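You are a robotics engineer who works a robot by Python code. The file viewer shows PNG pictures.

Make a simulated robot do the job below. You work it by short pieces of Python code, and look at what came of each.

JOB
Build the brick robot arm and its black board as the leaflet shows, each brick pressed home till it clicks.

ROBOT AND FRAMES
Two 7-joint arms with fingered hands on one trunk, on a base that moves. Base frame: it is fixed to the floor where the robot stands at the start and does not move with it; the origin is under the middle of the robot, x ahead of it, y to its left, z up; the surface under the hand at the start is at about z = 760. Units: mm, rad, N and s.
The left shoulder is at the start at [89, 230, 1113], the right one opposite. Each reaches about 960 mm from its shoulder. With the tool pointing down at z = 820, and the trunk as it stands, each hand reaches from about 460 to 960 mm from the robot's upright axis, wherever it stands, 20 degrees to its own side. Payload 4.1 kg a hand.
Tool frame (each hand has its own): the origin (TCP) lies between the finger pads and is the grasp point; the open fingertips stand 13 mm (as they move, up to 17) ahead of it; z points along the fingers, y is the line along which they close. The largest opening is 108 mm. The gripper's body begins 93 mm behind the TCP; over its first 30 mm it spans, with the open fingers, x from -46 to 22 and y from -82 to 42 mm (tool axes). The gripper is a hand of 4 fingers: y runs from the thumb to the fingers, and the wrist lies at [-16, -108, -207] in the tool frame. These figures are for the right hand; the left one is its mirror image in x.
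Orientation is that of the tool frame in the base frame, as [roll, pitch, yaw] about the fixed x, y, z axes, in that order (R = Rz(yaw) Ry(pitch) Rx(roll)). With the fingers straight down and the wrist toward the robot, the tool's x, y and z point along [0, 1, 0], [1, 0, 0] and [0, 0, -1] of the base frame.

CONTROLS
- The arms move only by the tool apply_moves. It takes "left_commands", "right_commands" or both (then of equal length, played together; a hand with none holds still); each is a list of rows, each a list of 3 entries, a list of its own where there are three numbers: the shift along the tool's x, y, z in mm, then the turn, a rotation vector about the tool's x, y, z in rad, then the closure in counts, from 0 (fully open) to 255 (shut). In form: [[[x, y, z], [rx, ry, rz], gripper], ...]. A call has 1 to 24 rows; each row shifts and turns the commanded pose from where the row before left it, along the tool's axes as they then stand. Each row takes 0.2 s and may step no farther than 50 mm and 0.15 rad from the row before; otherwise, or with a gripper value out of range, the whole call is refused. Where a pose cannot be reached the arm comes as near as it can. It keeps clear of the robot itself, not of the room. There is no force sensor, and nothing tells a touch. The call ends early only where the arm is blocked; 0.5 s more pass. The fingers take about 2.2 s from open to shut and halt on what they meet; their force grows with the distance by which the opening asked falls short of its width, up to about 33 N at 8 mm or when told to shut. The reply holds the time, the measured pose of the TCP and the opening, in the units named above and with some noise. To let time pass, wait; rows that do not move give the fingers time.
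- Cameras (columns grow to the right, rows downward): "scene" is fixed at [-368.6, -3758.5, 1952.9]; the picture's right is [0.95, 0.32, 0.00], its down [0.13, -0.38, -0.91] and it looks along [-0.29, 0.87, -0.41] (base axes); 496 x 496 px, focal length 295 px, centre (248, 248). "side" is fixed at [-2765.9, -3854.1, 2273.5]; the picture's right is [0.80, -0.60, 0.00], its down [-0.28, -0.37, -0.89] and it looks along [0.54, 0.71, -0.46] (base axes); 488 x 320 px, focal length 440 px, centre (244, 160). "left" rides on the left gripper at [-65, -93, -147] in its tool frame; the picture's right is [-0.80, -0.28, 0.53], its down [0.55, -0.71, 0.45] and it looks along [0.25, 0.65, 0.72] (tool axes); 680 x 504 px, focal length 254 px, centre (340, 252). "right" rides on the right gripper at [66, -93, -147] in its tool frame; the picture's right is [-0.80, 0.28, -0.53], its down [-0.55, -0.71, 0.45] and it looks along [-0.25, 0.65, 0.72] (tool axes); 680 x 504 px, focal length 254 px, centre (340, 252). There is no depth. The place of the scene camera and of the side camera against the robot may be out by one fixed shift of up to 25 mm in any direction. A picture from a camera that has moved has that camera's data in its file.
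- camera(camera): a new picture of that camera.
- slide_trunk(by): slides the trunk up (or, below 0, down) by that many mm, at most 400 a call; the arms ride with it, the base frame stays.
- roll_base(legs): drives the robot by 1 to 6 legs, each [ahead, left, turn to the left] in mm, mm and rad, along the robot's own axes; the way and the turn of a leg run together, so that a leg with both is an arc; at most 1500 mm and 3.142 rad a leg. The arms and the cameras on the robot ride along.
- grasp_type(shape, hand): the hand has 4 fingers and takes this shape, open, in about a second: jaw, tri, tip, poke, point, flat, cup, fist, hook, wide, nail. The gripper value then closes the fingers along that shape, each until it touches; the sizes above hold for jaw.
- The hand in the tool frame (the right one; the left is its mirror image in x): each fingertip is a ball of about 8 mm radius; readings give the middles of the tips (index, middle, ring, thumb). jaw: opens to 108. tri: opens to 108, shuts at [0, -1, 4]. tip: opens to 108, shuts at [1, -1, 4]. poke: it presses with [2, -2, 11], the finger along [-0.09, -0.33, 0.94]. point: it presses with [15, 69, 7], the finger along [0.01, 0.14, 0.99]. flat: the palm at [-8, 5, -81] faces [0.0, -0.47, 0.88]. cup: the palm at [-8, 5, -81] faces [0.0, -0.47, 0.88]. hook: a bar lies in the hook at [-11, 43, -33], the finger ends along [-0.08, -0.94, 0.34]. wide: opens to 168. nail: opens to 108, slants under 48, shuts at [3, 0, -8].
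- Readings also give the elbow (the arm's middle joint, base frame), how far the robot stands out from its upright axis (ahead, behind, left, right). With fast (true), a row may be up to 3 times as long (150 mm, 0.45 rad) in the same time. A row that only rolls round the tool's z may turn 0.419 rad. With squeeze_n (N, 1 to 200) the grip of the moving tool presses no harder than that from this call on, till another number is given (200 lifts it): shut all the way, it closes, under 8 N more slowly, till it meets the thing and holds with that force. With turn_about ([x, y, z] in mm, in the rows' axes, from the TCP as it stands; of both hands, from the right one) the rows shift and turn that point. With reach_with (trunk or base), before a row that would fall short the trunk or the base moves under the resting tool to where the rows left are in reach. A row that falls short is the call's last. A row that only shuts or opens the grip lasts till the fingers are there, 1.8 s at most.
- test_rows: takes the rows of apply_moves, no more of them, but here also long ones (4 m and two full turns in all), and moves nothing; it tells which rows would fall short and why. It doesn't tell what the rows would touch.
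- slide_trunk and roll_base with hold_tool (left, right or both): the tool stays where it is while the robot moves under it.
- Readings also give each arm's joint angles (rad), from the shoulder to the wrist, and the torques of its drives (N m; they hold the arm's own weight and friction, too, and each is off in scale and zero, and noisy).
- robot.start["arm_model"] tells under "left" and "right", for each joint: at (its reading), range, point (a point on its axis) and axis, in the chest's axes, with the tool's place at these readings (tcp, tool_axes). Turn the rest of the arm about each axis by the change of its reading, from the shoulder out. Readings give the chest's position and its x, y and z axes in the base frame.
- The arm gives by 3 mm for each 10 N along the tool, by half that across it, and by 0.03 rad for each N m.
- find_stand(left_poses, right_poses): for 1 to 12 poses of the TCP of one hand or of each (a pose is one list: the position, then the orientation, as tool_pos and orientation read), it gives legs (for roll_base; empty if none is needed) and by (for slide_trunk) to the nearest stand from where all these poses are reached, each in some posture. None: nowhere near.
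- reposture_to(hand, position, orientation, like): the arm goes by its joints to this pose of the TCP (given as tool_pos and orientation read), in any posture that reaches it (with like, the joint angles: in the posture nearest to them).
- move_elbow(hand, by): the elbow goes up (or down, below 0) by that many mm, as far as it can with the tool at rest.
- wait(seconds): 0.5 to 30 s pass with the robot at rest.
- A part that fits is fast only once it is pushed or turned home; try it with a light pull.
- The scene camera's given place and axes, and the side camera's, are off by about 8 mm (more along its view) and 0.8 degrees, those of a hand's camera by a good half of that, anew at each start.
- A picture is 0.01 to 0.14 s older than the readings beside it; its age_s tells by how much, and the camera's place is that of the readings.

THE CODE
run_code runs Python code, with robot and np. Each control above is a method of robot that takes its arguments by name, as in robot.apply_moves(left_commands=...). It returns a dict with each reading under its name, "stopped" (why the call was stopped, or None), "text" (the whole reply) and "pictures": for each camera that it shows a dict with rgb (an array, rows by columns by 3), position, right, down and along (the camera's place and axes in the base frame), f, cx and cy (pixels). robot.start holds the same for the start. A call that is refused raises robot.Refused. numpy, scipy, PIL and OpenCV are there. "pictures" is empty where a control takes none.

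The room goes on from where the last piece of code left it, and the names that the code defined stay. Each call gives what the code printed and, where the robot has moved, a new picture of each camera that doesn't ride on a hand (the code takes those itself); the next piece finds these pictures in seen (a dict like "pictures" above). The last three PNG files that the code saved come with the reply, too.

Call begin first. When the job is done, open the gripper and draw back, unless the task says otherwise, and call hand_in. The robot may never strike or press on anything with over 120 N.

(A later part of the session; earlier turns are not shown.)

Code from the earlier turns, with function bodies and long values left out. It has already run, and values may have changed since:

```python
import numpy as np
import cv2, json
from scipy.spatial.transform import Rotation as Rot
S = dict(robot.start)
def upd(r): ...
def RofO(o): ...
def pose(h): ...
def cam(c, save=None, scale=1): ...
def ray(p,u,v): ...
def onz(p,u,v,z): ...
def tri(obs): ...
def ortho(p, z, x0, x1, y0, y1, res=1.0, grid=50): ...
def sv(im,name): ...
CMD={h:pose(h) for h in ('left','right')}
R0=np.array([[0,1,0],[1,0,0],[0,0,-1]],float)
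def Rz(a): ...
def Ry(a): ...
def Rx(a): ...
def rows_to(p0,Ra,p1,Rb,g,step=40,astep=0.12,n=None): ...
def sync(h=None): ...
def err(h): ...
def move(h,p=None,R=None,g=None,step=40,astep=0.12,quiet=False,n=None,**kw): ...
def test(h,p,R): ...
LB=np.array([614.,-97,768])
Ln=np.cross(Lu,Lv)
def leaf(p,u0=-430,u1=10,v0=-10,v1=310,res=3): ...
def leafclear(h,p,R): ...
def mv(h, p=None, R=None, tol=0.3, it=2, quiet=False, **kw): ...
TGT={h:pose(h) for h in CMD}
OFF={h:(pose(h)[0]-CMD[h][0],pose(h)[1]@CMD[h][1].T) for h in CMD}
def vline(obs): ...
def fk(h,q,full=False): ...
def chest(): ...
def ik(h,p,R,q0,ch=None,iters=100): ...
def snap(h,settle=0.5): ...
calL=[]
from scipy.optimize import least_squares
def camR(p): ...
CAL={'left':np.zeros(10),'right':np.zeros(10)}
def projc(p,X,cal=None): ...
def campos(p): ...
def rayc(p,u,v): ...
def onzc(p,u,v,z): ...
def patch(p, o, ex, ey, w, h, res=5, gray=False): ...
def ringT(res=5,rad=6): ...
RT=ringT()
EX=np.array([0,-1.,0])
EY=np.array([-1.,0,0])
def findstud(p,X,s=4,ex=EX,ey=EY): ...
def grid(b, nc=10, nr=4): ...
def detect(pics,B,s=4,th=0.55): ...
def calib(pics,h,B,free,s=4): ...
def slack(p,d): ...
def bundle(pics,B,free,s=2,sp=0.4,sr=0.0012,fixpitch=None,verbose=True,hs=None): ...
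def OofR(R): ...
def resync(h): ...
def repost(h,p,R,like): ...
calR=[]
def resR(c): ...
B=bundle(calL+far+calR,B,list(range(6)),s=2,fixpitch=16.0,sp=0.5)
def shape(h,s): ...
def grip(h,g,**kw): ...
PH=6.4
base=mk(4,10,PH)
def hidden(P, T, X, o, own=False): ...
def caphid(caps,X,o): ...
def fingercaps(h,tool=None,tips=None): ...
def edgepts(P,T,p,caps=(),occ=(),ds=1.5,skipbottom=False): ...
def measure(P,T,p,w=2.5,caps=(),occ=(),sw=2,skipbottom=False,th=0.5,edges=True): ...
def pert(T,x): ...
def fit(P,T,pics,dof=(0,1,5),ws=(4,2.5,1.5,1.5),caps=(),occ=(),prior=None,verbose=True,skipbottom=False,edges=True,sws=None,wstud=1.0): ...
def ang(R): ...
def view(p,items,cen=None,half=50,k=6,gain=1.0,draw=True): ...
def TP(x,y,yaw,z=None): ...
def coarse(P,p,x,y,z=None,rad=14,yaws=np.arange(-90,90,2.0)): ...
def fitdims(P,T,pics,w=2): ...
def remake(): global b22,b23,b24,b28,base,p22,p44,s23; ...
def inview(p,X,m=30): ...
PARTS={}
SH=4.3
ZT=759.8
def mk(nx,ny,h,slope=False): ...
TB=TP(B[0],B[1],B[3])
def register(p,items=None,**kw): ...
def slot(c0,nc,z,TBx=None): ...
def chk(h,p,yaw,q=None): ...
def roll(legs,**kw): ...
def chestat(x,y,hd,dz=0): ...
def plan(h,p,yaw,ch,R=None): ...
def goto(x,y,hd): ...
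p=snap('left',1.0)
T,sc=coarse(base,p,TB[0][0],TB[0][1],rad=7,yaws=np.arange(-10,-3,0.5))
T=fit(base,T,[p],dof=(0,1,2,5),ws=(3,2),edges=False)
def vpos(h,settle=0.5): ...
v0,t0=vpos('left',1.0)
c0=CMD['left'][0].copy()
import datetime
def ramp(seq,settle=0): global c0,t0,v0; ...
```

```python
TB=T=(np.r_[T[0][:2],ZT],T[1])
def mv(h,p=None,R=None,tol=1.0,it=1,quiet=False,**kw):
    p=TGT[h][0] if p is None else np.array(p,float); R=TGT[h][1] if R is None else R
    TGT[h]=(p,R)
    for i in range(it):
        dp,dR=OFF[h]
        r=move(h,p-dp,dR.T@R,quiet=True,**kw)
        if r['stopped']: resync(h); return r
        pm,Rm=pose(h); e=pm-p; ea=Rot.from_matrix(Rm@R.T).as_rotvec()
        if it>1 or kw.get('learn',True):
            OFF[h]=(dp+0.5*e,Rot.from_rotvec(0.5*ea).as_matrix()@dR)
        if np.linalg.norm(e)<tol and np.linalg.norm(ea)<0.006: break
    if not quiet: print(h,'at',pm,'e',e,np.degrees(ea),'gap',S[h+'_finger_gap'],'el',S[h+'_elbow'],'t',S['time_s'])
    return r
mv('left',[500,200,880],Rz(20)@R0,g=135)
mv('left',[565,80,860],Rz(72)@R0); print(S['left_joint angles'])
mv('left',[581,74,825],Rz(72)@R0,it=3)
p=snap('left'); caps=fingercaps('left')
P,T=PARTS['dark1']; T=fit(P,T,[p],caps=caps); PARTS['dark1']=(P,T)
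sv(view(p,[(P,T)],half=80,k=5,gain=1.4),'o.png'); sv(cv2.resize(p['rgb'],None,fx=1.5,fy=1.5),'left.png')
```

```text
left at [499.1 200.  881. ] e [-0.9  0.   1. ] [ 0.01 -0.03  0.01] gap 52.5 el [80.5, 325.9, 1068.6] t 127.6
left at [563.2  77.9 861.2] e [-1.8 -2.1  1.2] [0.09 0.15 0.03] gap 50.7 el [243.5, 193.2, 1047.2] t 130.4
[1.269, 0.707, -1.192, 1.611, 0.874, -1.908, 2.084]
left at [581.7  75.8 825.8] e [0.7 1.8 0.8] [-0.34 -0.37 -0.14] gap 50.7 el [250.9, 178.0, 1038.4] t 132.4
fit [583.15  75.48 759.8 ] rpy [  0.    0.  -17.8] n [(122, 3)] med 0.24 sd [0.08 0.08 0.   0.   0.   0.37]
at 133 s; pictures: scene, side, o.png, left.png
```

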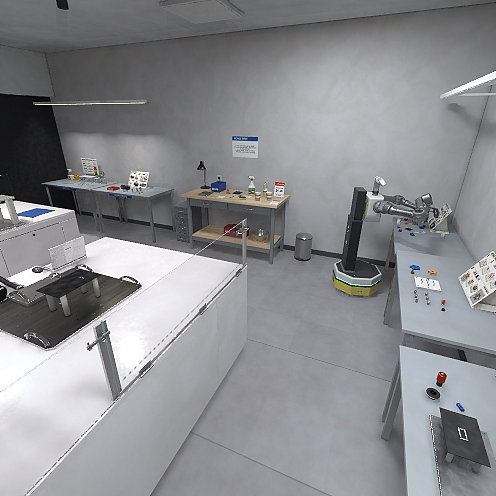

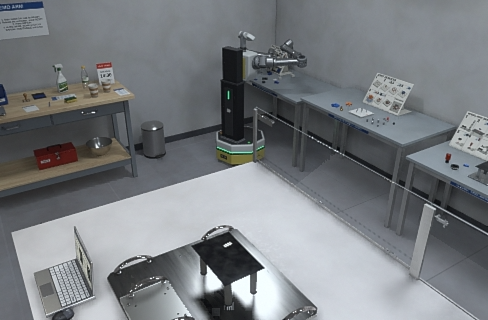

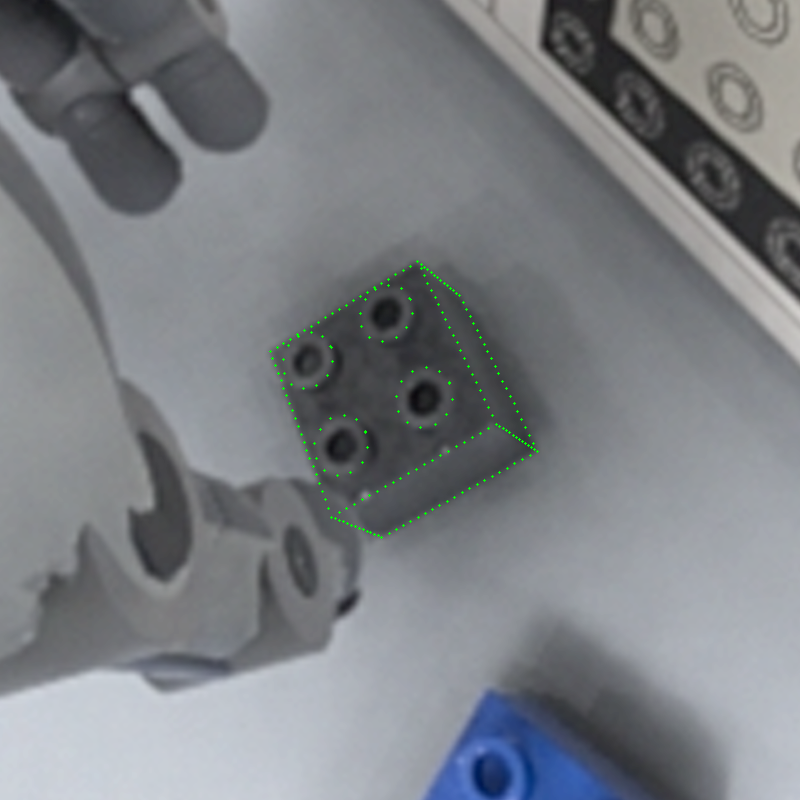

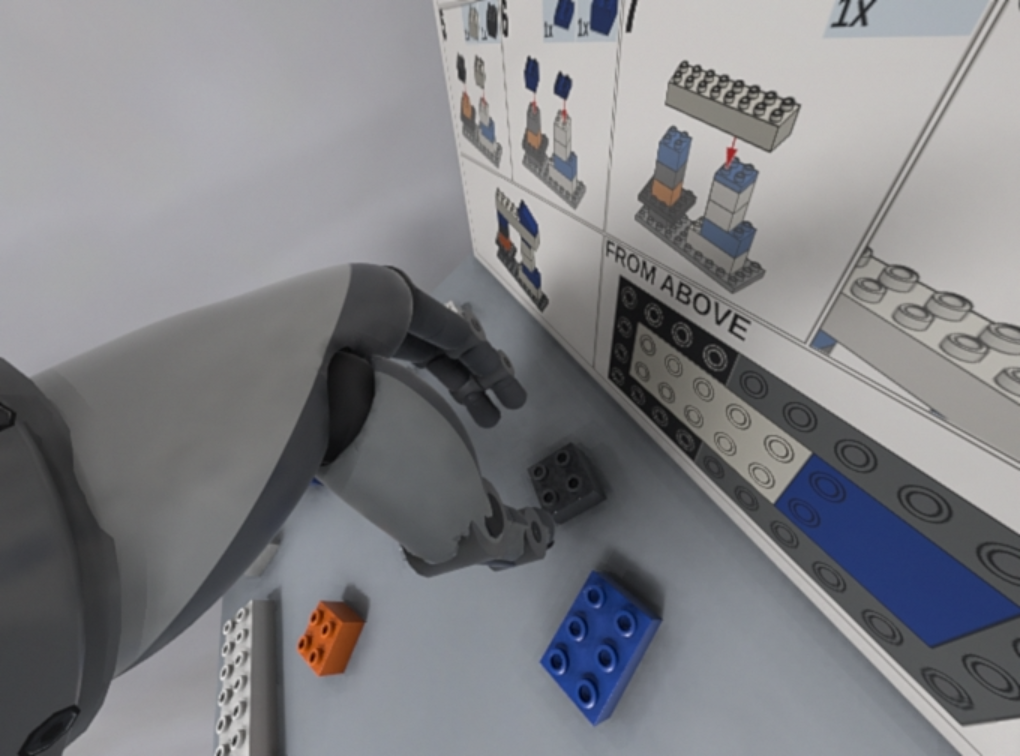

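```python
def rel(h,T):
    p,R=pose(h); return (R.T@(T[0]-p),R.T@T[1])
def absol(h,G,tool=None):
    p,R=tool or pose(h); return (p+R@G[0],R@G[1])
Rg=Rz(72.2)@R0
mv('left',T[0]+[0,0,18.5]-Rg@[0.7,0,0],Rg,it=3,step=15)
p=snap('left'); T=fit(P,T,[p],caps=fingercaps('left'),ws=(2.5,1.5)); print(rel('left',T)[0],S['left_fingertips'])
sv(view(p,[(P,T)],half=70,k=5,gain=1.4),'o.png')
```

```text
left at [584.5  75.3 778.5] e [0.68 0.04 0.2 ] [ 0.07  0.1  -0.11] gap 50.7 el [250.1, 168.6, 1018.2] t 134.3
fit [584.32  74.88 759.8 ] rpy [  0.     0.   -17.97] n [(84, 2)] med 0.24 sd [0.09 0.13 0.   0.   0.   0.52]
[ 0.5   0.01 16.9 ] [[-9.3, 33.0, 4.5], [9.3, 33.2, 3.9], [26.6, -7.6, -58.3], [3.5, -33.9, 3.1]]
at 135 s; pictures: scene, side, o.png
```

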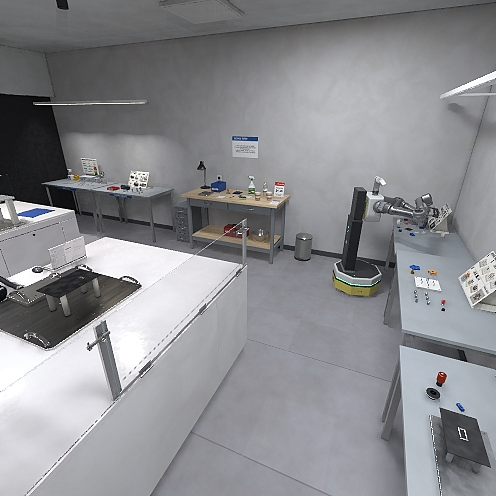

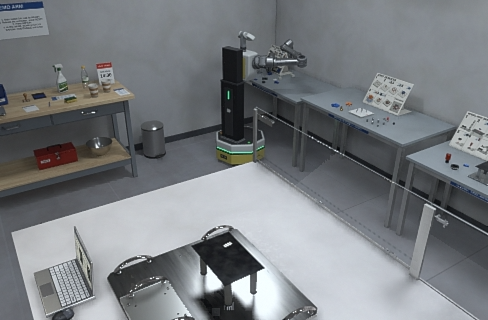

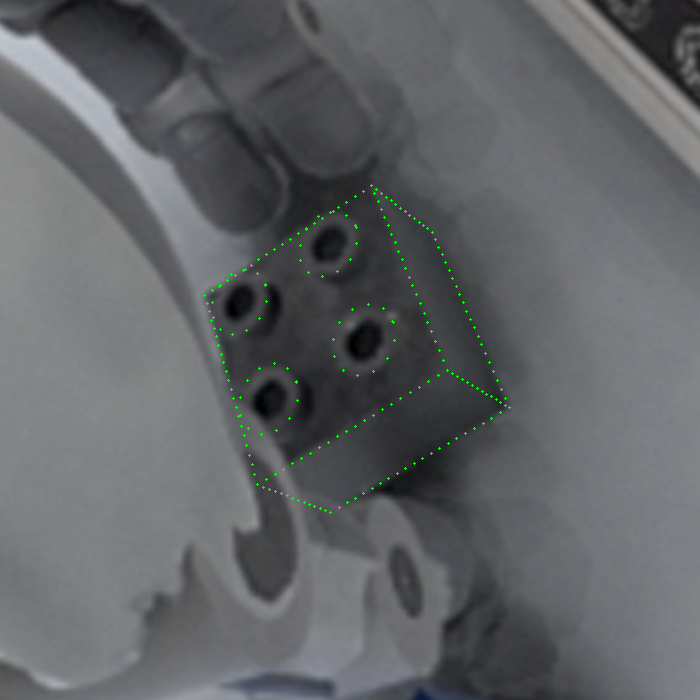

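```python
move('left',CMD['left'][0]+[0,0,1.5]); upd(robot.wait(seconds=0.5)); print(pose('left')[0])
G=rel('left',T)
grip('left',168); grip('left',255); p0=snap('left'); print(S['left_finger_gap'],S['left_fingertips'],pose('left')[0])
mv('left',TGT['left'][0]+[0,0,50],step=12)
p=snap('left'); print(S['left_finger_gap'],S['left_fingertips'])
Th=fit(P,absol('left',G),[p],dof=range(6),caps=fingercaps('left'),prior=[3,3,1.5,4,4,4])
G=rel('left',Th); print(G[0],ang(Rz(72.2).T@Th[1]))
sv(np.hstack([view(p0,[(P,T)],half=60,k=5,gain=1.6),view(p,[(P,Th)],half=60,k=5,gain=1.6)]),'o.png')
```

```text
left at [584.9  75.1 778.6] err [ 1.53 -0.46  0.25] [ 0.11 -0.09 -0.04] gap 50.7 t 135.4
[584.4  74.4 778.4]
24.8 [[-9.9, 21.9, 4.1], [7.3, 22.1, 3.7], [27.0, -6.0, -69.7], [0.6, -18.7, 1.6]] [584.4  74.4 778.3]
left at [583.1  75.7 826.2] e [-0.72  0.44 -2.1 ] [-0.07  0.08 -0.22] gap 24.9 el [248.1, 174.3, 1037.9] t 140.6
24.9 [[-9.9, 21.9, 4.1], [7.3, 22.1, 3.7], [27.0, -5.0, -70.5], [0.6, -18.7, 1.6]]
fit [581.77  78.14 807.64] rpy [ -1.16  -0.4  -17.67] n [(60, 0)] med 0.1 sd [0.19 0.78 1.35 0.99 0.53 0.39]
[ 1.75  1.78 18.57] [ -1.16  -0.4  -89.87]
at 141 s; pictures: scene, side, o.png
```

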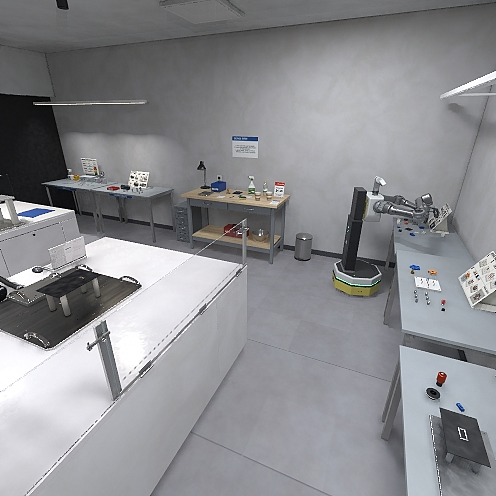

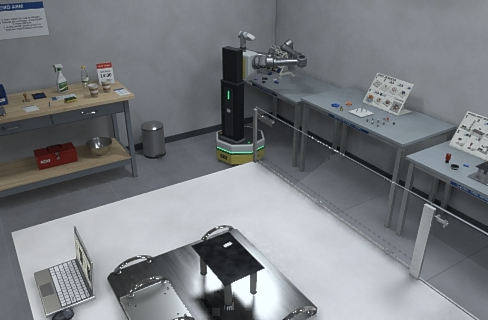

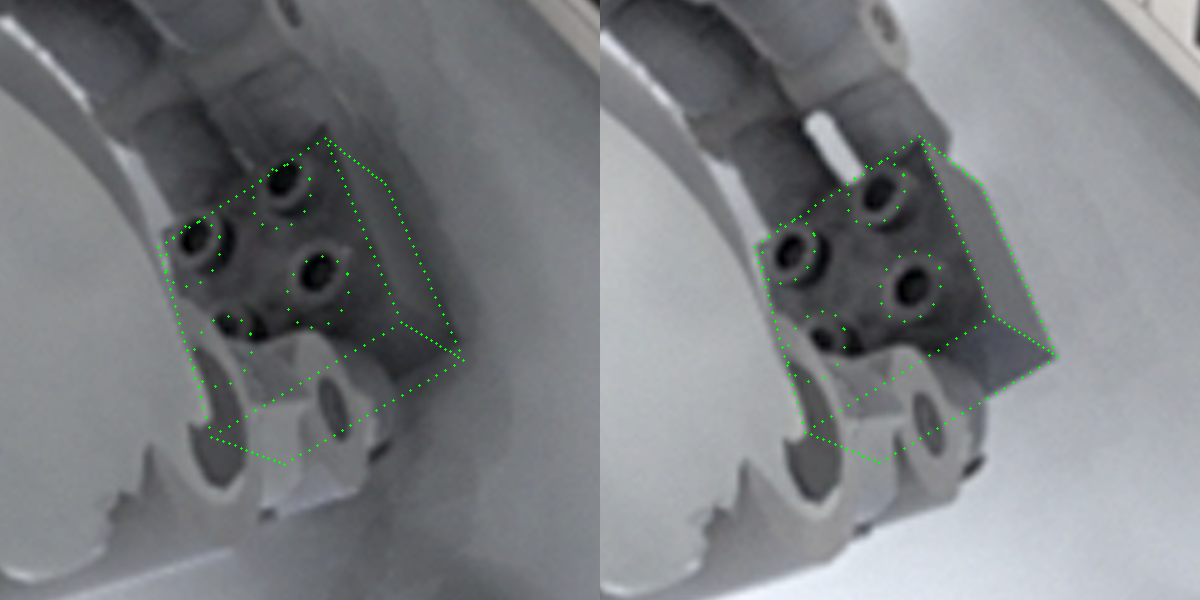

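```python
def caphid(caps,X,o):
    hid=np.zeros(len(X),bool); d=o-X; L=np.linalg.norm(d,axis=1); d=d/L[:,None]
    for c,r in caps:
        t=((c-X)*d).sum(1); hid|=(np.linalg.norm(X+d*t[:,None]-c,axis=1)<r)&(t>1)
    return hid
for s in P['studs']:
    X=Th[0]+Th[1]@s; Y,sc=findstud(p,X,2,-Th[1][:,1],-Th[1][:,0]); print(s,Y-X,round(sc,2))
# nominal camera mounts
MT={}
for h,pp_ in (('left',calL),('right',calR)):
    MT[h]=(np.mean([q['tool'][1].T@(q['position']-q['tool'][0]) for q in pp_],0),Rot.from_matrix([q['tool'][1].T@camR(q) for q in pp_]).mean().as_matrix())
def vcam(h,p,R):
    M=R@MT[h][1]; return dict(cam=h,position=np.array(p)+R@MT[h][0],right=M[:,0],down=M[:,1],along=M[:,2],f=254.5,cx=340.,cy=252.)
def spheres(h,p,R,fist=False):
    sg=1 if h=='right' else -1
    L=[([66,-93,-147],35),([30,-80,-160],40),([-14,-20,-105],52),([-16,-60,-150],48),([-16,-108,-207],55),([-12,15,-55],45)]
    if not fist: L+=[([0,45,-15],30),([0,-40,-15],25)]
    return [(np.array(p)+R@(np.array(c,float)*[sg,1,1]),r) for c,r in L]
def search_obs(targets,n=4000,el=(15,35),az=(70,100),seed=0,leftR=None):
    rg_=np.random.default_rng(seed); out=[]; tc=np.mean(targets,0)
    LS=[s for t in targets for s in spheres('left',t+[0,0,18],Rz(-7)@R0 if leftR is None else leftR)]
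    LC=np.array([c for c,r in LS]); LR=np.array([r for c,r in LS])
    for i in range(n):
        R=Rz(rg_.uniform(0,100))@Ry(rg_.uniform(-70,10))@Rx(rg_.uniform(-60,60))@R0
        e=np.radians(rg_.uniform(*el)); a=np.radians(rg_.uniform(*az)); d=rg_.uniform(150,350)
        c=tc-d*np.array([np.cos(e)*np.cos(a),np.cos(e)*np.sin(a),-np.sin(e)]); pt=c-R@MT['right'][0]
        v=vcam('right',pt,R); pts=np.array([t+dd for t in targets for dd in ([0,0,0],[35,0,-10],[-35,0,-10],[0,0,40],[0,-35,-15])])
        if ((pts-c)@v['along']).min()<30: continue
        uv=projc(v,pts)
        if uv.min()<15 or uv[:,0].max()>665 or uv[:,1].max()>490: continue
        if np.any((uv[:,0]>330)&(uv[:,1]>160)): continue
        sp=spheres('right',pt,R,True)
        if min(cc[2]-r for cc,r in sp)<810: continue
        if min((cc-LB)@Ln-r for cc,r in sp)<35: continue
        if min((np.linalg.norm(LC-cc,axis=1)-LR-r).min() for cc,r in sp)<30: continue
        mag=254.5/((tc-c)@v['along']); out.append((mag,pt,R,np.degrees(e),np.degrees(a),d))
    out.sort(key=lambda a:-a[0]); res=[]
    for mag,pt,R,e,a,d in out[:40]:
        q,er,elb,mg=ik('right',pt,R,[1.2,0.5,-1.1,1.5,0.9,-1.0,0.6])
        if er<1e-3 and mg>0.25 and elb[2]>900: res.append((pt,R)); print(len(res)-1,round(mag,2),pt,ang(R@R0.T),round(e),round(a),round(d),elb,round(mg,2))
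        if len(res)>=6: break
    return res
ob=search_obs([slot(1,2,PH+10)[0],slot(5,4,PH+10)[0]],n=20000)
```

```text
[-8.  -8.  23.5] [ 1.59 -0.12  0.  ] 0.35
[-8.   8.  23.5] [ 0.37 -0.37  0.01] 0.32
[ 8.  -8.  23.5] [ 0.1  -0.16  0.  ] 0.74
[ 8.   8.  23.5] [ 0.06 -0.62  0.01] 0.39
0 1.42 [596.54 138.42 872.66] [-15.78 -43.98  76.94] 31 78 235 [ 338.26 -358.26  912.35] 0.47
1 1.4 [596.74 151.13 878.76] [-20.45 -45.55  89.53] 30 84 236 [ 360.21 -357.88  954.23] 0.52
2 1.39 [608.5  108.12 829.17] [-14.73 -37.2   69.13] 25 78 231 [ 336.4  -370.49  901.65] 0.49
3 1.39 [601.29  81.46 907.42] [-55.47 -26.07  89.97] 27 74 259 [ 370.68 -401.03  947.14] 0.63
4 1.38 [609.18 148.1  876.34] [-31.2  -35.46  96.02] 31 86 237 [ 368.6  -353.12  979.25] 0.54
5 1.38 [596.62  98.86 857.96] [-27.86 -31.25  71.58] 30 70 238 [ 355.34 -376.84  930.21] 0.55
at 141 s; pictures: none, as the robot has not moved
```

```python
def search_obs(targets,n=4000,el=(15,35),az=(70,100),seed=0,leftR=None,mL=60,mF=55,ymax=50):
    rg_=np.random.default_rng(seed); out=[]; tc=np.mean(targets,0)
    LS=[s for t in targets for s in spheres('left',t+[0,0,18],Rz(-7)@R0 if leftR is None else leftR)]
    LC=np.array([c for c,r in LS]); LR=np.array([r for c,r in LS])
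    for i in range(n):
        R=Rz(rg_.uniform(0,90))@Ry(rg_.uniform(-45,15))@Rx(rg_.uniform(-45,45))@R0
        e=np.radians(rg_.uniform(*el)); a=np.radians(rg_.uniform(*az)); d=rg_.uniform(200,380)
        c=tc-d*np.array([np.cos(e)*np.cos(a),np.cos(e)*np.sin(a),-np.sin(e)]); pt=c-R@MT['right'][0]
        if pt[1]>ymax: continue
        v=vcam('right',pt,R); pts=np.array([t+dd for t in targets for dd in ([0,0,0],[35,0,-10],[-35,0,-10],[0,0,30],[0,-35,-15])])
        if ((pts-c)@v['along']).min()<30: continue
        uv=projc(v,pts)
        if uv.min()<15 or uv[:,0].max()>665 or uv[:,1].max()>490: continue
        if np.any((uv[:,0]>330)&(uv[:,1]>160)): continue
        sp=spheres('right',pt,R,True)
        if min(cc[2]-r for cc,r in sp)<815: continue
        if min((cc-LB)@Ln-r for cc,r in sp)<mF: continue
        if min((np.linalg.norm(LC-cc,axis=1)-LR-r).min() for cc,r in sp)<mL: continue
        mag=254.5/((tc-c)@v['along']); out.append((mag,pt,R,np.degrees(e),np.degrees(a),d))
    out.sort(key=lambda a:-a[0]); res=[]
    for mag,pt,R,e,a,d in out[:60]:
        q,er,elb,mg=ik('right',pt,R,[1.2,0.5,-1.1,1.5,0.9,-1.0,0.6])
        if er<1e-3 and mg>0.25 and elb[2]>900: res.append((pt,R)); print(len(res)-1,round(mag,2),pt,ang(R@R0.T),round(e),round(a),round(d),elb,round(mg,2))
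        if len(res)>=6: break
    return res
ob=search_obs([slot(1,2,PH+10)[0],slot(5,4,PH+10)[0]],n=25000,el=(22,38),az=(65,95))
```

```text
0 1.3 [585.93  34.24 869.29] [-43.46 -23.71  70.14] 25 67 270 [ 377.83 -411.55  957.99] 0.67
1 1.28 [609.18  18.57 887.38] [-31.07 -19.96  63.2 ] 34 74 296 [ 391.44 -419.28  991.35] 0.72
2 1.27 [569.1    0.21 813.71] [-17.53 -18.33  47.57] 27 67 278 [ 373.44 -425.34  941.87] 0.69
3 1.27 [590.98  -1.28 876.8 ] [-30.44 -24.71  58.49] 30 70 300 [ 384.36 -438.33  962.67] 0.74
4 1.26 [609.64  40.6  856.14] [-29.45 -29.66  70.29] 25 76 278 [ 366.77 -427.52  927.44] 0.68
5 1.22 [582.22  29.65 848.23] [-20.21 -26.97  55.99] 29 68 279 [ 369.25 -423.85  933.67] 0.68
at 141 s; pictures: none, as the robot has not moved
```

```python
def toolfor(G,T):
    R=T[1]@G[1].T; return T[0]-R@G[0],R
def up(T,dz): return (T[0]+[0,0,dz],T[1])
Ts=slot(1,2,PH); Ts=(Ts[0],Ts[1]@Rz(-90))
mv('left',[560,120,850],Rz(50)@R0)
mv('left',*toolfor(G,up(Ts,40)))
shape('right','fist')
OBS=(np.array([562,0,828.]),Rz(47.6)@Ry(-18.3)@Rx(-17.5)@R0)
mv('right',[520,-80,900],OBS[1]); mv('right',*OBS)
mv('left',*toolfor(G,up(Ts,15)),it=2)
pL=snap('left',1.0); pR=snap('right',0)
sv(cv2.resize(pR['rgb'],None,fx=1.5,fy=1.5,interpolation=cv2.INTER_CUBIC),'right.png'); sv(cv2.resize(pL['rgb'],None,fx=1.5,fy=1.5,interpolation=cv2.INTER_CUBIC),'left.png')
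Th=absol('left',G)
sv(np.hstack([view(pL,[(P,Th),(base,TB)],half=65,k=5,gain=1.6),view(pR,[(P,Th),(base,TB)],half=65,k=5,gain=2)]),'o.png')
```

```text
left at [561.2 118.2 850.2] e [ 1.2 -1.8  0.2] [-0.27  0.   -0.2 ] gap 24.9 el [198.3, 243.4, 1058.1] t 142.4
left at [506.  248.6 825.1] e [-0.26  2.6   0.39] [0.05 0.01 0.21] gap 24.8 el [57.3, 332.3, 1096.6] t 144.7
right at [522.6 -79.4 899.7] e [ 2.6  0.6 -0.3] [-0.1   0.07  0.14] gap 0.4 el [399.9, -507.4, 1006.3] t 149.2
right at [559.6  -1.4 825.9] e [-2.4 -1.4 -2.1] [-0.28  0.28 -0.05] gap 0.4 el [387.5, -431.7, 970.8] t 150.4
left at [506.2 246.7 800.1] e [-0.06  0.7   0.39] [ 0.    0.07 -0.25] gap 24.8 el [63.6, 333.1, 1075.5] t 152.5
at 154 s; pictures: scene, side, right.png, left.png, o.png
```

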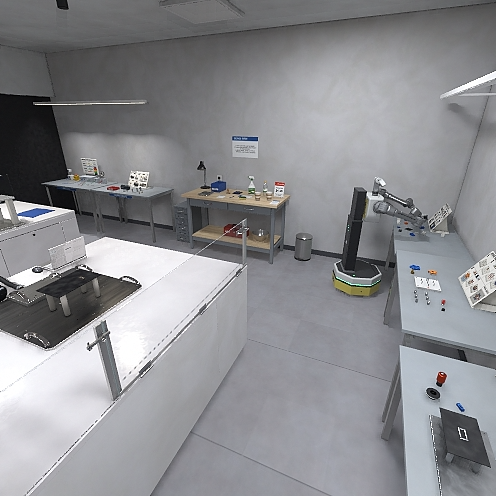

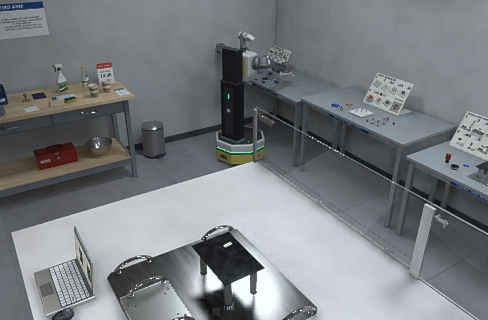

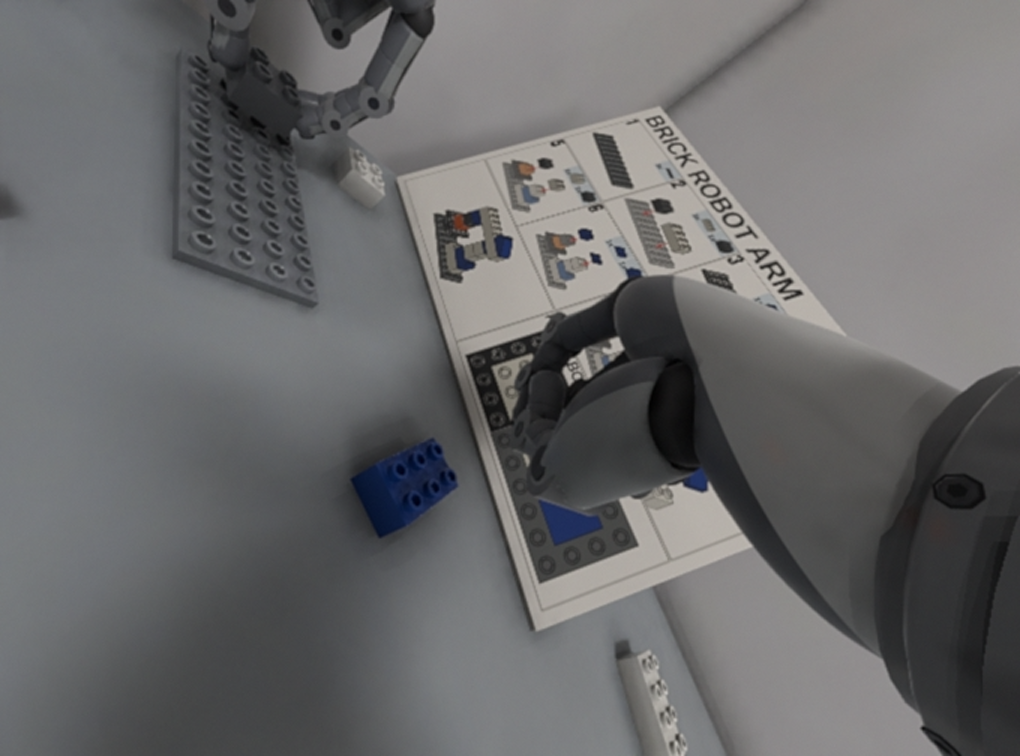

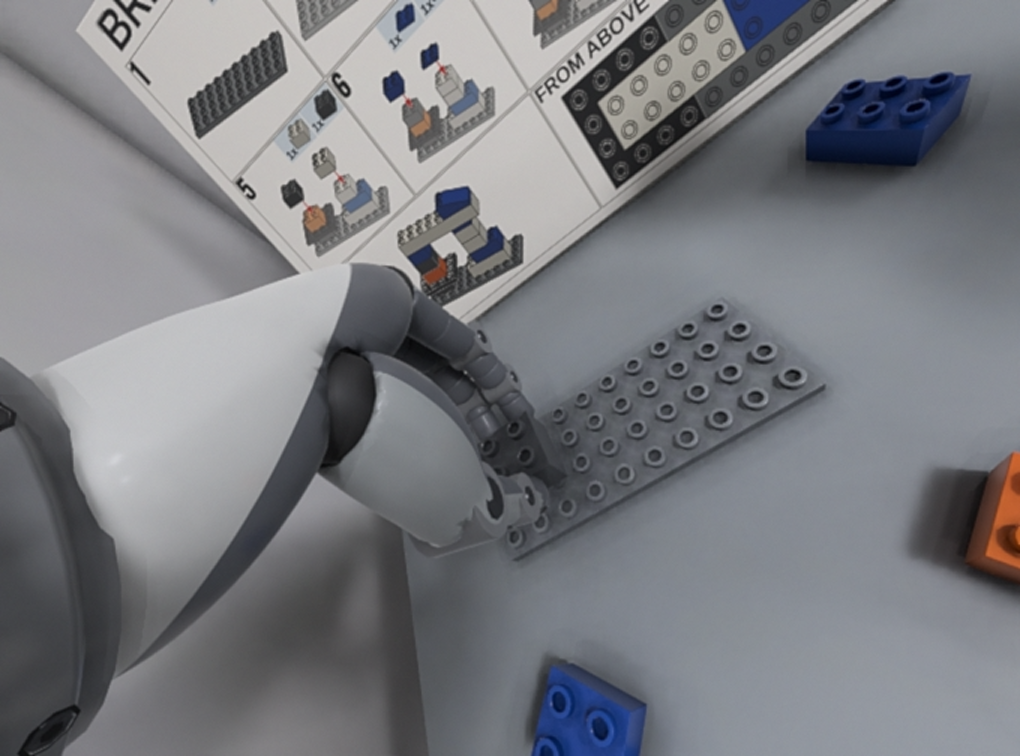

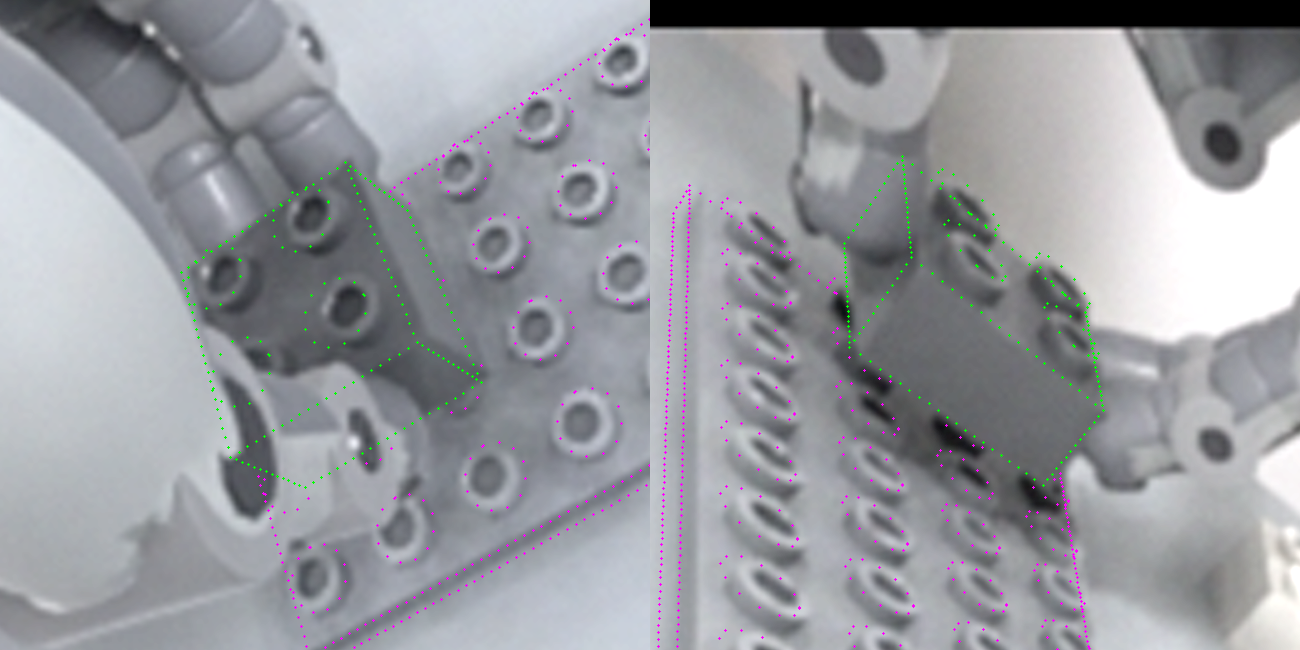

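```python
def view(p,items,cen=None,half=40,k=8,gain=1.0,draw=True,hh=None):
    cen=items[0][1][0]+[0,0,10] if cen is None else np.array(cen,float); o=campos(p) if 'D' not in p else p['position']+p['_R']@CAL[p['cam']][:3]
    a=cen-o; dist=np.linalg.norm(a); a/=dist; r=np.cross(a,[0,0,1.]); r/=np.linalg.norm(r); d=np.cross(a,r); hh=hh or half
    im=np.ascontiguousarray(patch(p,cen,r,d,half,hh,k))
    if gain!=1: im=(255*np.clip(im/255.*gain,0,1)).astype(np.uint8)
    if not draw: return im
    for n,(P,(t,R)) in enumerate(items):
        col=[(0,255,0),(255,0,255),(255,255,0),(0,255,255)][n%4]
        cc=R.T@(o-t); front=P['N']@cc-P['D']; pts=[]
        for (i,j),fs in P['E'].items():
            if front[fs].max()>0:
                L=np.linalg.norm(P['V'][i]-P['V'][j]); pts+=[P['V'][i]+(P['V'][j]-P['V'][i])*s for s in np.linspace(0,1,int(L/2)+2)]
        for s in P['studs']: pts+=[s+4.7*np.array([np.cos(a_),np.sin(a_),0]) for a_ in np.arange(0,6.28,0.63)]
        X=t+np.array(pts)@R.T; ok=np.ones(len(X),bool)
        for m,(Q,TQ) in enumerate(items):
            if m!=n: ok&=~hidden(Q,TQ,X,o)
        Y=X[ok]-o; Y=Y*(dist/(Y@a))[:,None]
        for u,v in zip((Y@r+half)*k,(Y@d+hh)*k): cv2.circle(im,(int(round(u)),int(round(v))),1,col,-1)
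    return im
def campos(p):
    if '_R' not in p: p['_R']=camR(p)
    return p['position']+p['_R']@CAL[p['cam']][:3]
g_=np.arange(-30,31)/5; RR_=np.hypot(*np.meshgrid(g_,g_)); RM=(RR_<4.9).astype(np.float32)
def findstud(p,X,s=4,ex=EX,ey=EY):
    im=patch(p,X,ex,ey,6+s,6+s,5,True)
    m=cv2.matchTemplate(im,RT,cv2.TM_CCOEFF_NORMED,mask=RM); m=np.nan_to_num(m,nan=0,posinf=0,neginf=0)
    j,i=np.unravel_index(m.argmax(),m.shape)
    if min(i,j)==0 or max(i,j)==m.shape[0]-1: return X,0
    di=0.5*(m[j,i-1]-m[j,i+1])/(m[j,i-1]-2*m[j,i]+m[j,i+1]); dj=0.5*(m[j-1,i]-m[j+1,i])/(m[j-1,i]-2*m[j,i]+m[j+1,i])
    return np.array(X)+ex*((i+di)/5-s)+ey*((j+dj)/5-s), float(m[j,i])
Bm=np.r_[B[:2],ZT+PH+SH,B[3],16]; TBo=TP(B[0],B[1],B[3])
fitdims(base,TBo,[register(q,[(base,TBo)],verbose=False) for q in calL[:6]+calR[:4]])
caps=fingercaps('left')
qL=register(pL,occ=[(P,Th)],caps=caps); qR=register(pR,occ=[(P,Th)],caps=caps,edges=True)
def corr(q,T):  # pose as it is after the picture's registration
    D=q['D']; dR=Rot.from_rotvec(D[3:]).as_matrix(); c0=q['position']-D[:3]
    return (q['position']+dR@(T[0]-c0),dR@T[1])
T0_=corr(qL,Th); print(T0_[0],ang(T0_[1]))
TL=fit(P,T0_,[qL],dof=range(6),caps=caps,prior=[3,3,1,2,2,3],ws=(2,1.5))
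T2=fit(P,T0_,[qL,qR],dof=range(6),caps=caps,prior=[3,3,3,4,4,4],ws=(2.5,1.5,1.5))
sv(np.hstack([view(qL,[(P,T2),(base,TB)],gain=2),view(qR,[(P,T2),(base,TB)],gain=2.4)]),'o.png')
```

```text
xy [503.68 201.22] bottom 760.04 top 766.13 stud 770.46 half 31.73 sd [0.01 0.01 0.01 0.06 0.05 0.03 0.01]
reg left [-0.35 -0.6  -0.54] [-0.03  0.06 -0.06] n [(0, 30)] med 0.28
reg right [-2.86 -1.23  0.77] [-0.07  0.06 -0.23] n [(196, 33)] med 0.23
[508.01 247.3  780.8 ] [ -0.12  -0.04 -97.21]
fit [507.81 246.06 780.97] rpy [  0.13   0.9  -96.01] n [(60, 2)] med 0.18 sd [0.61 0.26 0.79 0.55 0.67 0.52]
fit [507.32 245.85 781.56] rpy [  0.34   0.71 -95.47] n [(73, 2), (84, 3)] med 0.3 sd [0.17 0.14 0.15 0.42 0.43 0.3 ]
at 154 s; pictures: o.png
```

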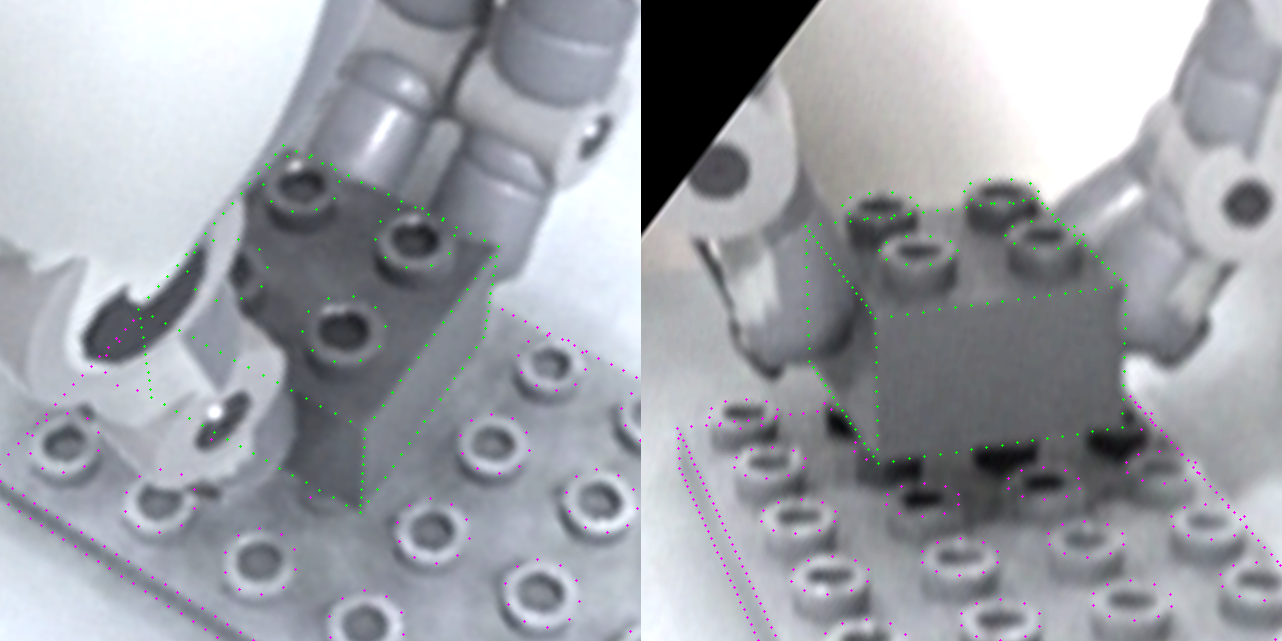

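```python
MODEL=[]   # (name, P, pose relative to the plate)
def comp(A,Bq): return (A[0]+A[1]@Bq[0],A[1]@Bq[1])
def inv(A): return (-A[1].T@A[0],A[1].T)
def built(): return [(base,TB)]+[(Pk,comp(TB,Tk)) for n,Pk,Tk in MODEL]
def lslot(c0,nc,z,yaw=0): return (np.array([0,-(c0+(nc-1)/2-4.5)*16,z],float),Rz(yaw))
LASTD={'left':np.zeros(6),'right':np.zeros(6)}
def register(p,items=None,occ=(),caps=(),verbose=True,edges=True,D0=None,ws=(3,2),sp=2.0,sr=0.0025):
    items=items or built(); D=np.zeros(6) if D0 is None else D0.copy(); q=slack(p,D)
    for w in ws:
        M=[measure(Pk,Tk,q,w,caps,list(occ)+[it for j,it in enumerate(items) if j!=k],sw=int(np.ceil(w)),edges=edges,skipbottom=True,th=0.6) for k,(Pk,Tk) in enumerate(items)]
        def res(d):
            qq=slack(p,d); out=[d/np.array([sp]*3+[sr]*3)]
            for (Pk,(t,R)),(EM,SM) in zip(items,M):
                if len(EM): out.append(((projc(qq,t+EM[:,:3]@R.T)-EM[:,3:5])*EM[:,5:7]).sum(1)*EM[:,7]/0.8)
                if len(SM): out.append((projc(qq,t+SM[:,:3]@R.T)-SM[:,3:5]).ravel()/0.2)
            return np.concatenate(out)
        s=least_squares(res,D,loss='soft_l1' if w==ws[0] else 'cauchy',x_scale=[1,1,1,.005,.005,.005]); D=s.x; q=slack(p,D)
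    q['D']=D; q['n']=(sum(len(a) for a,b in M),sum(len(b) for a,b in M)); q['med']=float(np.median(np.abs(s.fun)))
    if verbose: print('reg',p['cam'],D[:3],np.degrees(D[3:]),'n',q['n'],'med',round(q['med'],2))
    return q
H={}  # the held part
def look(settle=0.5,verbose=False,prior=(2,2,2,2.5,2.5,2.5),ws=(2.5,1.5,1.5),useR=True):
    P=H['P']; pL=snap('left',settle); caps=fingercaps('left'); Th=absol('left',H['G'])
    qL=register(pL,occ=[(P,Th)],caps=caps,verbose=verbose); T0=corr(qL,Th); qs=[qL]
    tool=corr(qL,pose('left')); caps=fingercaps('left',tool)
    if useR:
        pR=snap('right',0); qR=register(pR,occ=[(P,T0)],caps=caps,verbose=verbose,D0=LASTD['right']); LASTD['right']=qR['D']; qs.append(qR)
    T=fit(P,T0,qs,dof=range(6),caps=caps,prior=list(prior),ws=ws,occ=built()[1:],verbose=verbose)
    H['T']=T; H['qs']=qs; H['tool']=tool; H['G']=comp(inv(tool),T)
    Tt=comp(TB,H['L']); e=TB[1].T@(T[0]-Tt[0]); ea=np.degrees(TB[1].T@Rot.from_matrix(T[1]@Tt[1].T).as_rotvec())
    H['e']=e; H['ea']=ea
    return e,ea
def show(name='o.png',half=40,k=8,draw=True,gl=1.8,gr=2.2):
    items=[(H['P'],H['T'])]+built()[::-1]
    sv(np.hstack([view(q,items,half=half,k=k,gain=g,draw=draw) for q,g in zip(H['qs'],(gl,gr))]),name)
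def nudge(d,a=(0,0,0),**kw):
    # shift (plate axes) and turn the held part about its bottom centre
    pc,Rc=CMD['left']; dR=Rot.from_rotvec(np.radians(TB[1]@np.array(a,float))).as_matrix(); c=pc+Rc@H['G'][0]
    r=move('left',c+dR@(pc-c)+TB[1]@np.array(d,float),dR@Rc,quiet=True,**kw); TGT['left']=(CMD['left'][0]+OFF['left'][0],OFF['left'][1]@CMD['left'][1]); return r
def line(tag=''):
    print(tag,'e',H['e'],'ang',H['ea'],'aim',H.get('aim'),'G',H['G'][0],'gap',S['left_finger_gap'],'t',S['time_s'])
def hover(zs=(9,7.5,9,7.5,6.5)):
    e,ea=look(); H['aim']=e.copy(); aa=ea.copy(); line('start')
    for i,z in enumerate(zs):
        nudge(np.array([0,0,z])-H['aim'],-aa); H['aim']=np.array([0,0,z],float)
        e,ea=look(); k=1/(i+2)
        H['aim']=H['aim']+k*(e-H['aim']); aa=k*ea; line()
    H['aa']=aa
H.update(P=P,G=G,L=lslot(1,2,PH,-90))
hover(); show()
```

```text
start e [-1.08 -1.87 15.35] ang [ 0.74 -0.21  1.33] aim [-1.08 -1.87 15.35] G [ 0.15  1.26 17.83] gap 24.6 t 154.1
 e [ 0.39 -0.83  7.25] ang [-0.16  0.14 -0.02] aim [ 0.2  -0.42  8.13] G [ 0.84  0.42 19.59] gap 24.5 t 155.3
 e [2.3  1.23 1.48] ang [-1.21  1.    0.44] aim [0.77 0.41 5.49] G [ 2.66  3.88 22.86] gap 24.5 t 156.5
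 e [1.45 1.61 6.54] ang [ 0.31 -0.74 -0.49] aim [0.36 0.4  8.39] G [ 2.53  3.73 23.04] gap 24.5 t 157.7
 e [1.04 0.85 5.76] ang [ 0.15 -0.33 -1.03] aim [0.21 0.17 7.15] G [ 2.49  3.85 23.19] gap 24.5 t 158.9
 e [0.96 0.77 5.68] ang [ 0.03 -0.11 -0.88] aim [0.16 0.13 6.36] G [ 2.44  3.72 23.26] gap 24.5 t 160.1
at 160 s; pictures: scene, side, o.png
```

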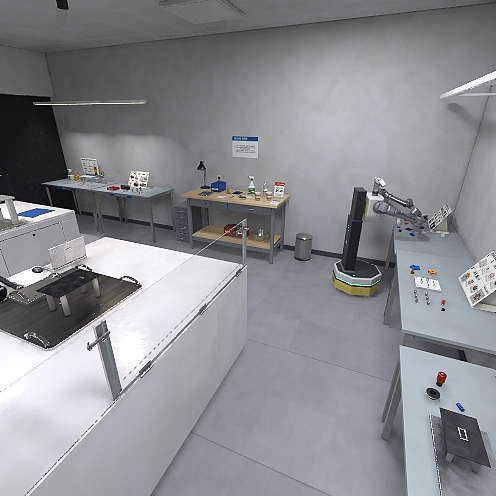

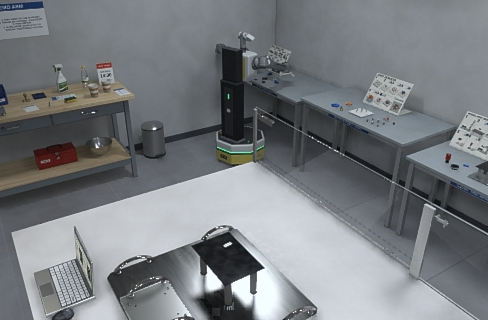

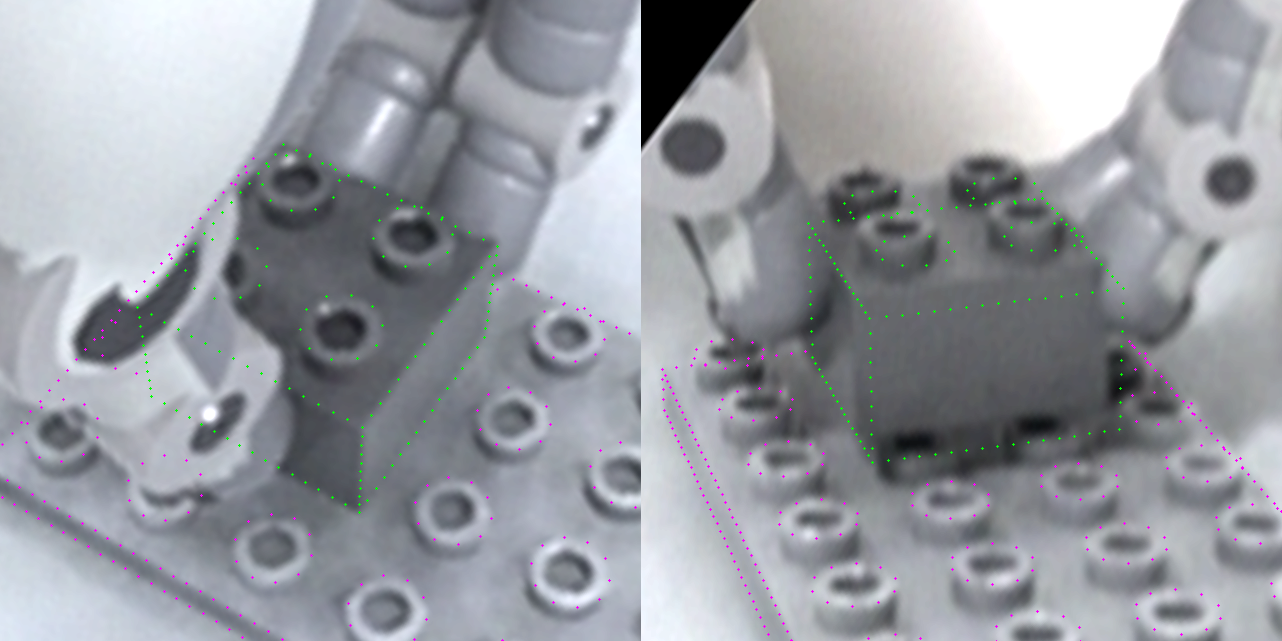

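```python
def grads(p):
    if '_gx' not in p:
        f=cv2.GaussianBlur(p['rgb'].astype(np.float32),(0,0),0.6); p['_gx']=cv2.Sobel(f,-1,1,0,ksize=3)/8; p['_gy']=cv2.Sobel(f,-1,0,1,ksize=3)/8
    return p['_gx'],p['_gy']
def score(P,T,p,e,studs=True):
    t,R=T; gx,gy=grads(p); X=t+e[:,:3]@R.T; uv=projc(p,X); tg=projc(p,X+e[:,3:]@R.T)-uv; tg/=np.linalg.norm(tg,axis=1,keepdims=True)
    u=uv.astype(np.float32); a=cv2.remap(gx,u[None,:,0],u[None,:,1],cv2.INTER_LINEAR)[0]; b=cv2.remap(gy,u[None,:,0],u[None,:,1],cv2.INTER_LINEAR)[0]
    gn=np.linalg.norm(-a*tg[:,1:2]+b*tg[:,0:1],axis=1); gt=np.linalg.norm(a*tg[:,0:1]+b*tg[:,1:2],axis=1)
    s=np.tanh(np.maximum(gn-gt,0)/6).mean()
    if studs:
        v=[]
        for st in P['studs'][:16]:
            im=patch(p,t+R@st,-R[:,1],-R[:,0],6,6,5,True); m=RM>0; c=np.corrcoef(im[m],RT[m])[0,1]; v.append(0 if np.isnan(c) else max(c,0))
        s+=0.6*np.mean(v)
    return s
def look(settle=0.5,verbose=False,useR=True,dr=3.0):
    P=H['P']; pL=snap('left',settle); caps=fingercaps('left'); Th=absol('left',H['G']); occ=built()[1:]
    qL=register(pL,occ=[(P,Th)],caps=caps,verbose=verbose); T0=corr(qL,Th); qs=[qL]
    tool=corr(qL,pose('left')); caps=fingercaps('left',tool)
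    T=fit(P,T0,qs,dof=range(6),caps=caps,prior=[1,1,0.5,1.5,1.5,2],ws=(2.5,1.5),occ=occ,verbose=verbose)
    if useR:
        pR=snap('right',0); qR=register(pR,occ=[(P,T)],caps=caps,verbose=verbose,D0=LASTD['right']); LASTD['right']=qR['D']; qs.append(qR)
        ry=T[0]+[0,0,P['h']]-campos(qL); ry/=np.linalg.norm(ry); e=edgepts(P,T,qR,caps,occ); ds=np.arange(-dr,dr+.01,0.25)
        sc=np.array([score(P,(T[0]+d*ry,T[1]),qR,e) for d in ds]); d=ds[(sc-0.01*ds**2*(3/dr)**2).argmax()]
        if verbose: print('depth',d,sc)
        T=fit(P,(T[0]+d*ry,T[1]),qs,dof=range(6),caps=caps,prior=[.5,.5,.5,1.5,1.5,1.5],ws=(1.25,1.25),occ=occ,verbose=verbose,sws=(1,1))
    H['T']=T; H['qs']=qs; H['tool']=tool; H['G']=comp(inv(tool),T)
    Tt=comp(TB,H['L']); e=TB[1].T@(T[0]-Tt[0]); ea=np.degrees(TB[1].T@Rot.from_matrix(T[1]@Tt[1].T).as_rotvec())
    H['e']=e; H['ea']=ea
    return e,ea
H['G']=(np.array([0.15,1.26,17.83]),H['G'][1])
look(verbose=True); line(); show()
```

```text
reg left [ 0.04 -0.07  0.43] [-0.2   0.19 -0.15] n (172, 30) med 0.16
fit [506.62 247.3  776.62] rpy [  0.26   0.19 -97.05] n [(74, 2)] med 0.11 sd [0.65 0.25 0.92 0.47 0.6  0.36]
reg right [-3.05 -1.25  1.1 ] [-0.1   0.08 -0.27] n (191, 31) med 0.21
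depth 1.0 [0.33 0.31 0.3  0.31 0.33 0.35 0.38 0.42 0.46 0.51 0.58 0.65 0.74 0.82 0.89 0.94 0.96 0.95 0.91 0.84 0.74 0.62 0.5  0.39 0.3 ]
fit [507.15 247.47 775.88] rpy [  0.79   0.3  -97.14] n [(73, 2), (74, 3)] med 0.2 sd [0.15 0.13 0.13 0.4  0.41 0.28]
 e [-1.46 -0.33  9.68] ang [ 0.3  -0.79 -0.25] aim [0.16 0.13 6.36] G [ 1.25  1.41 19.16] gap 24.5 t 160.6
at 161 s; pictures: scene, side, o.png
```

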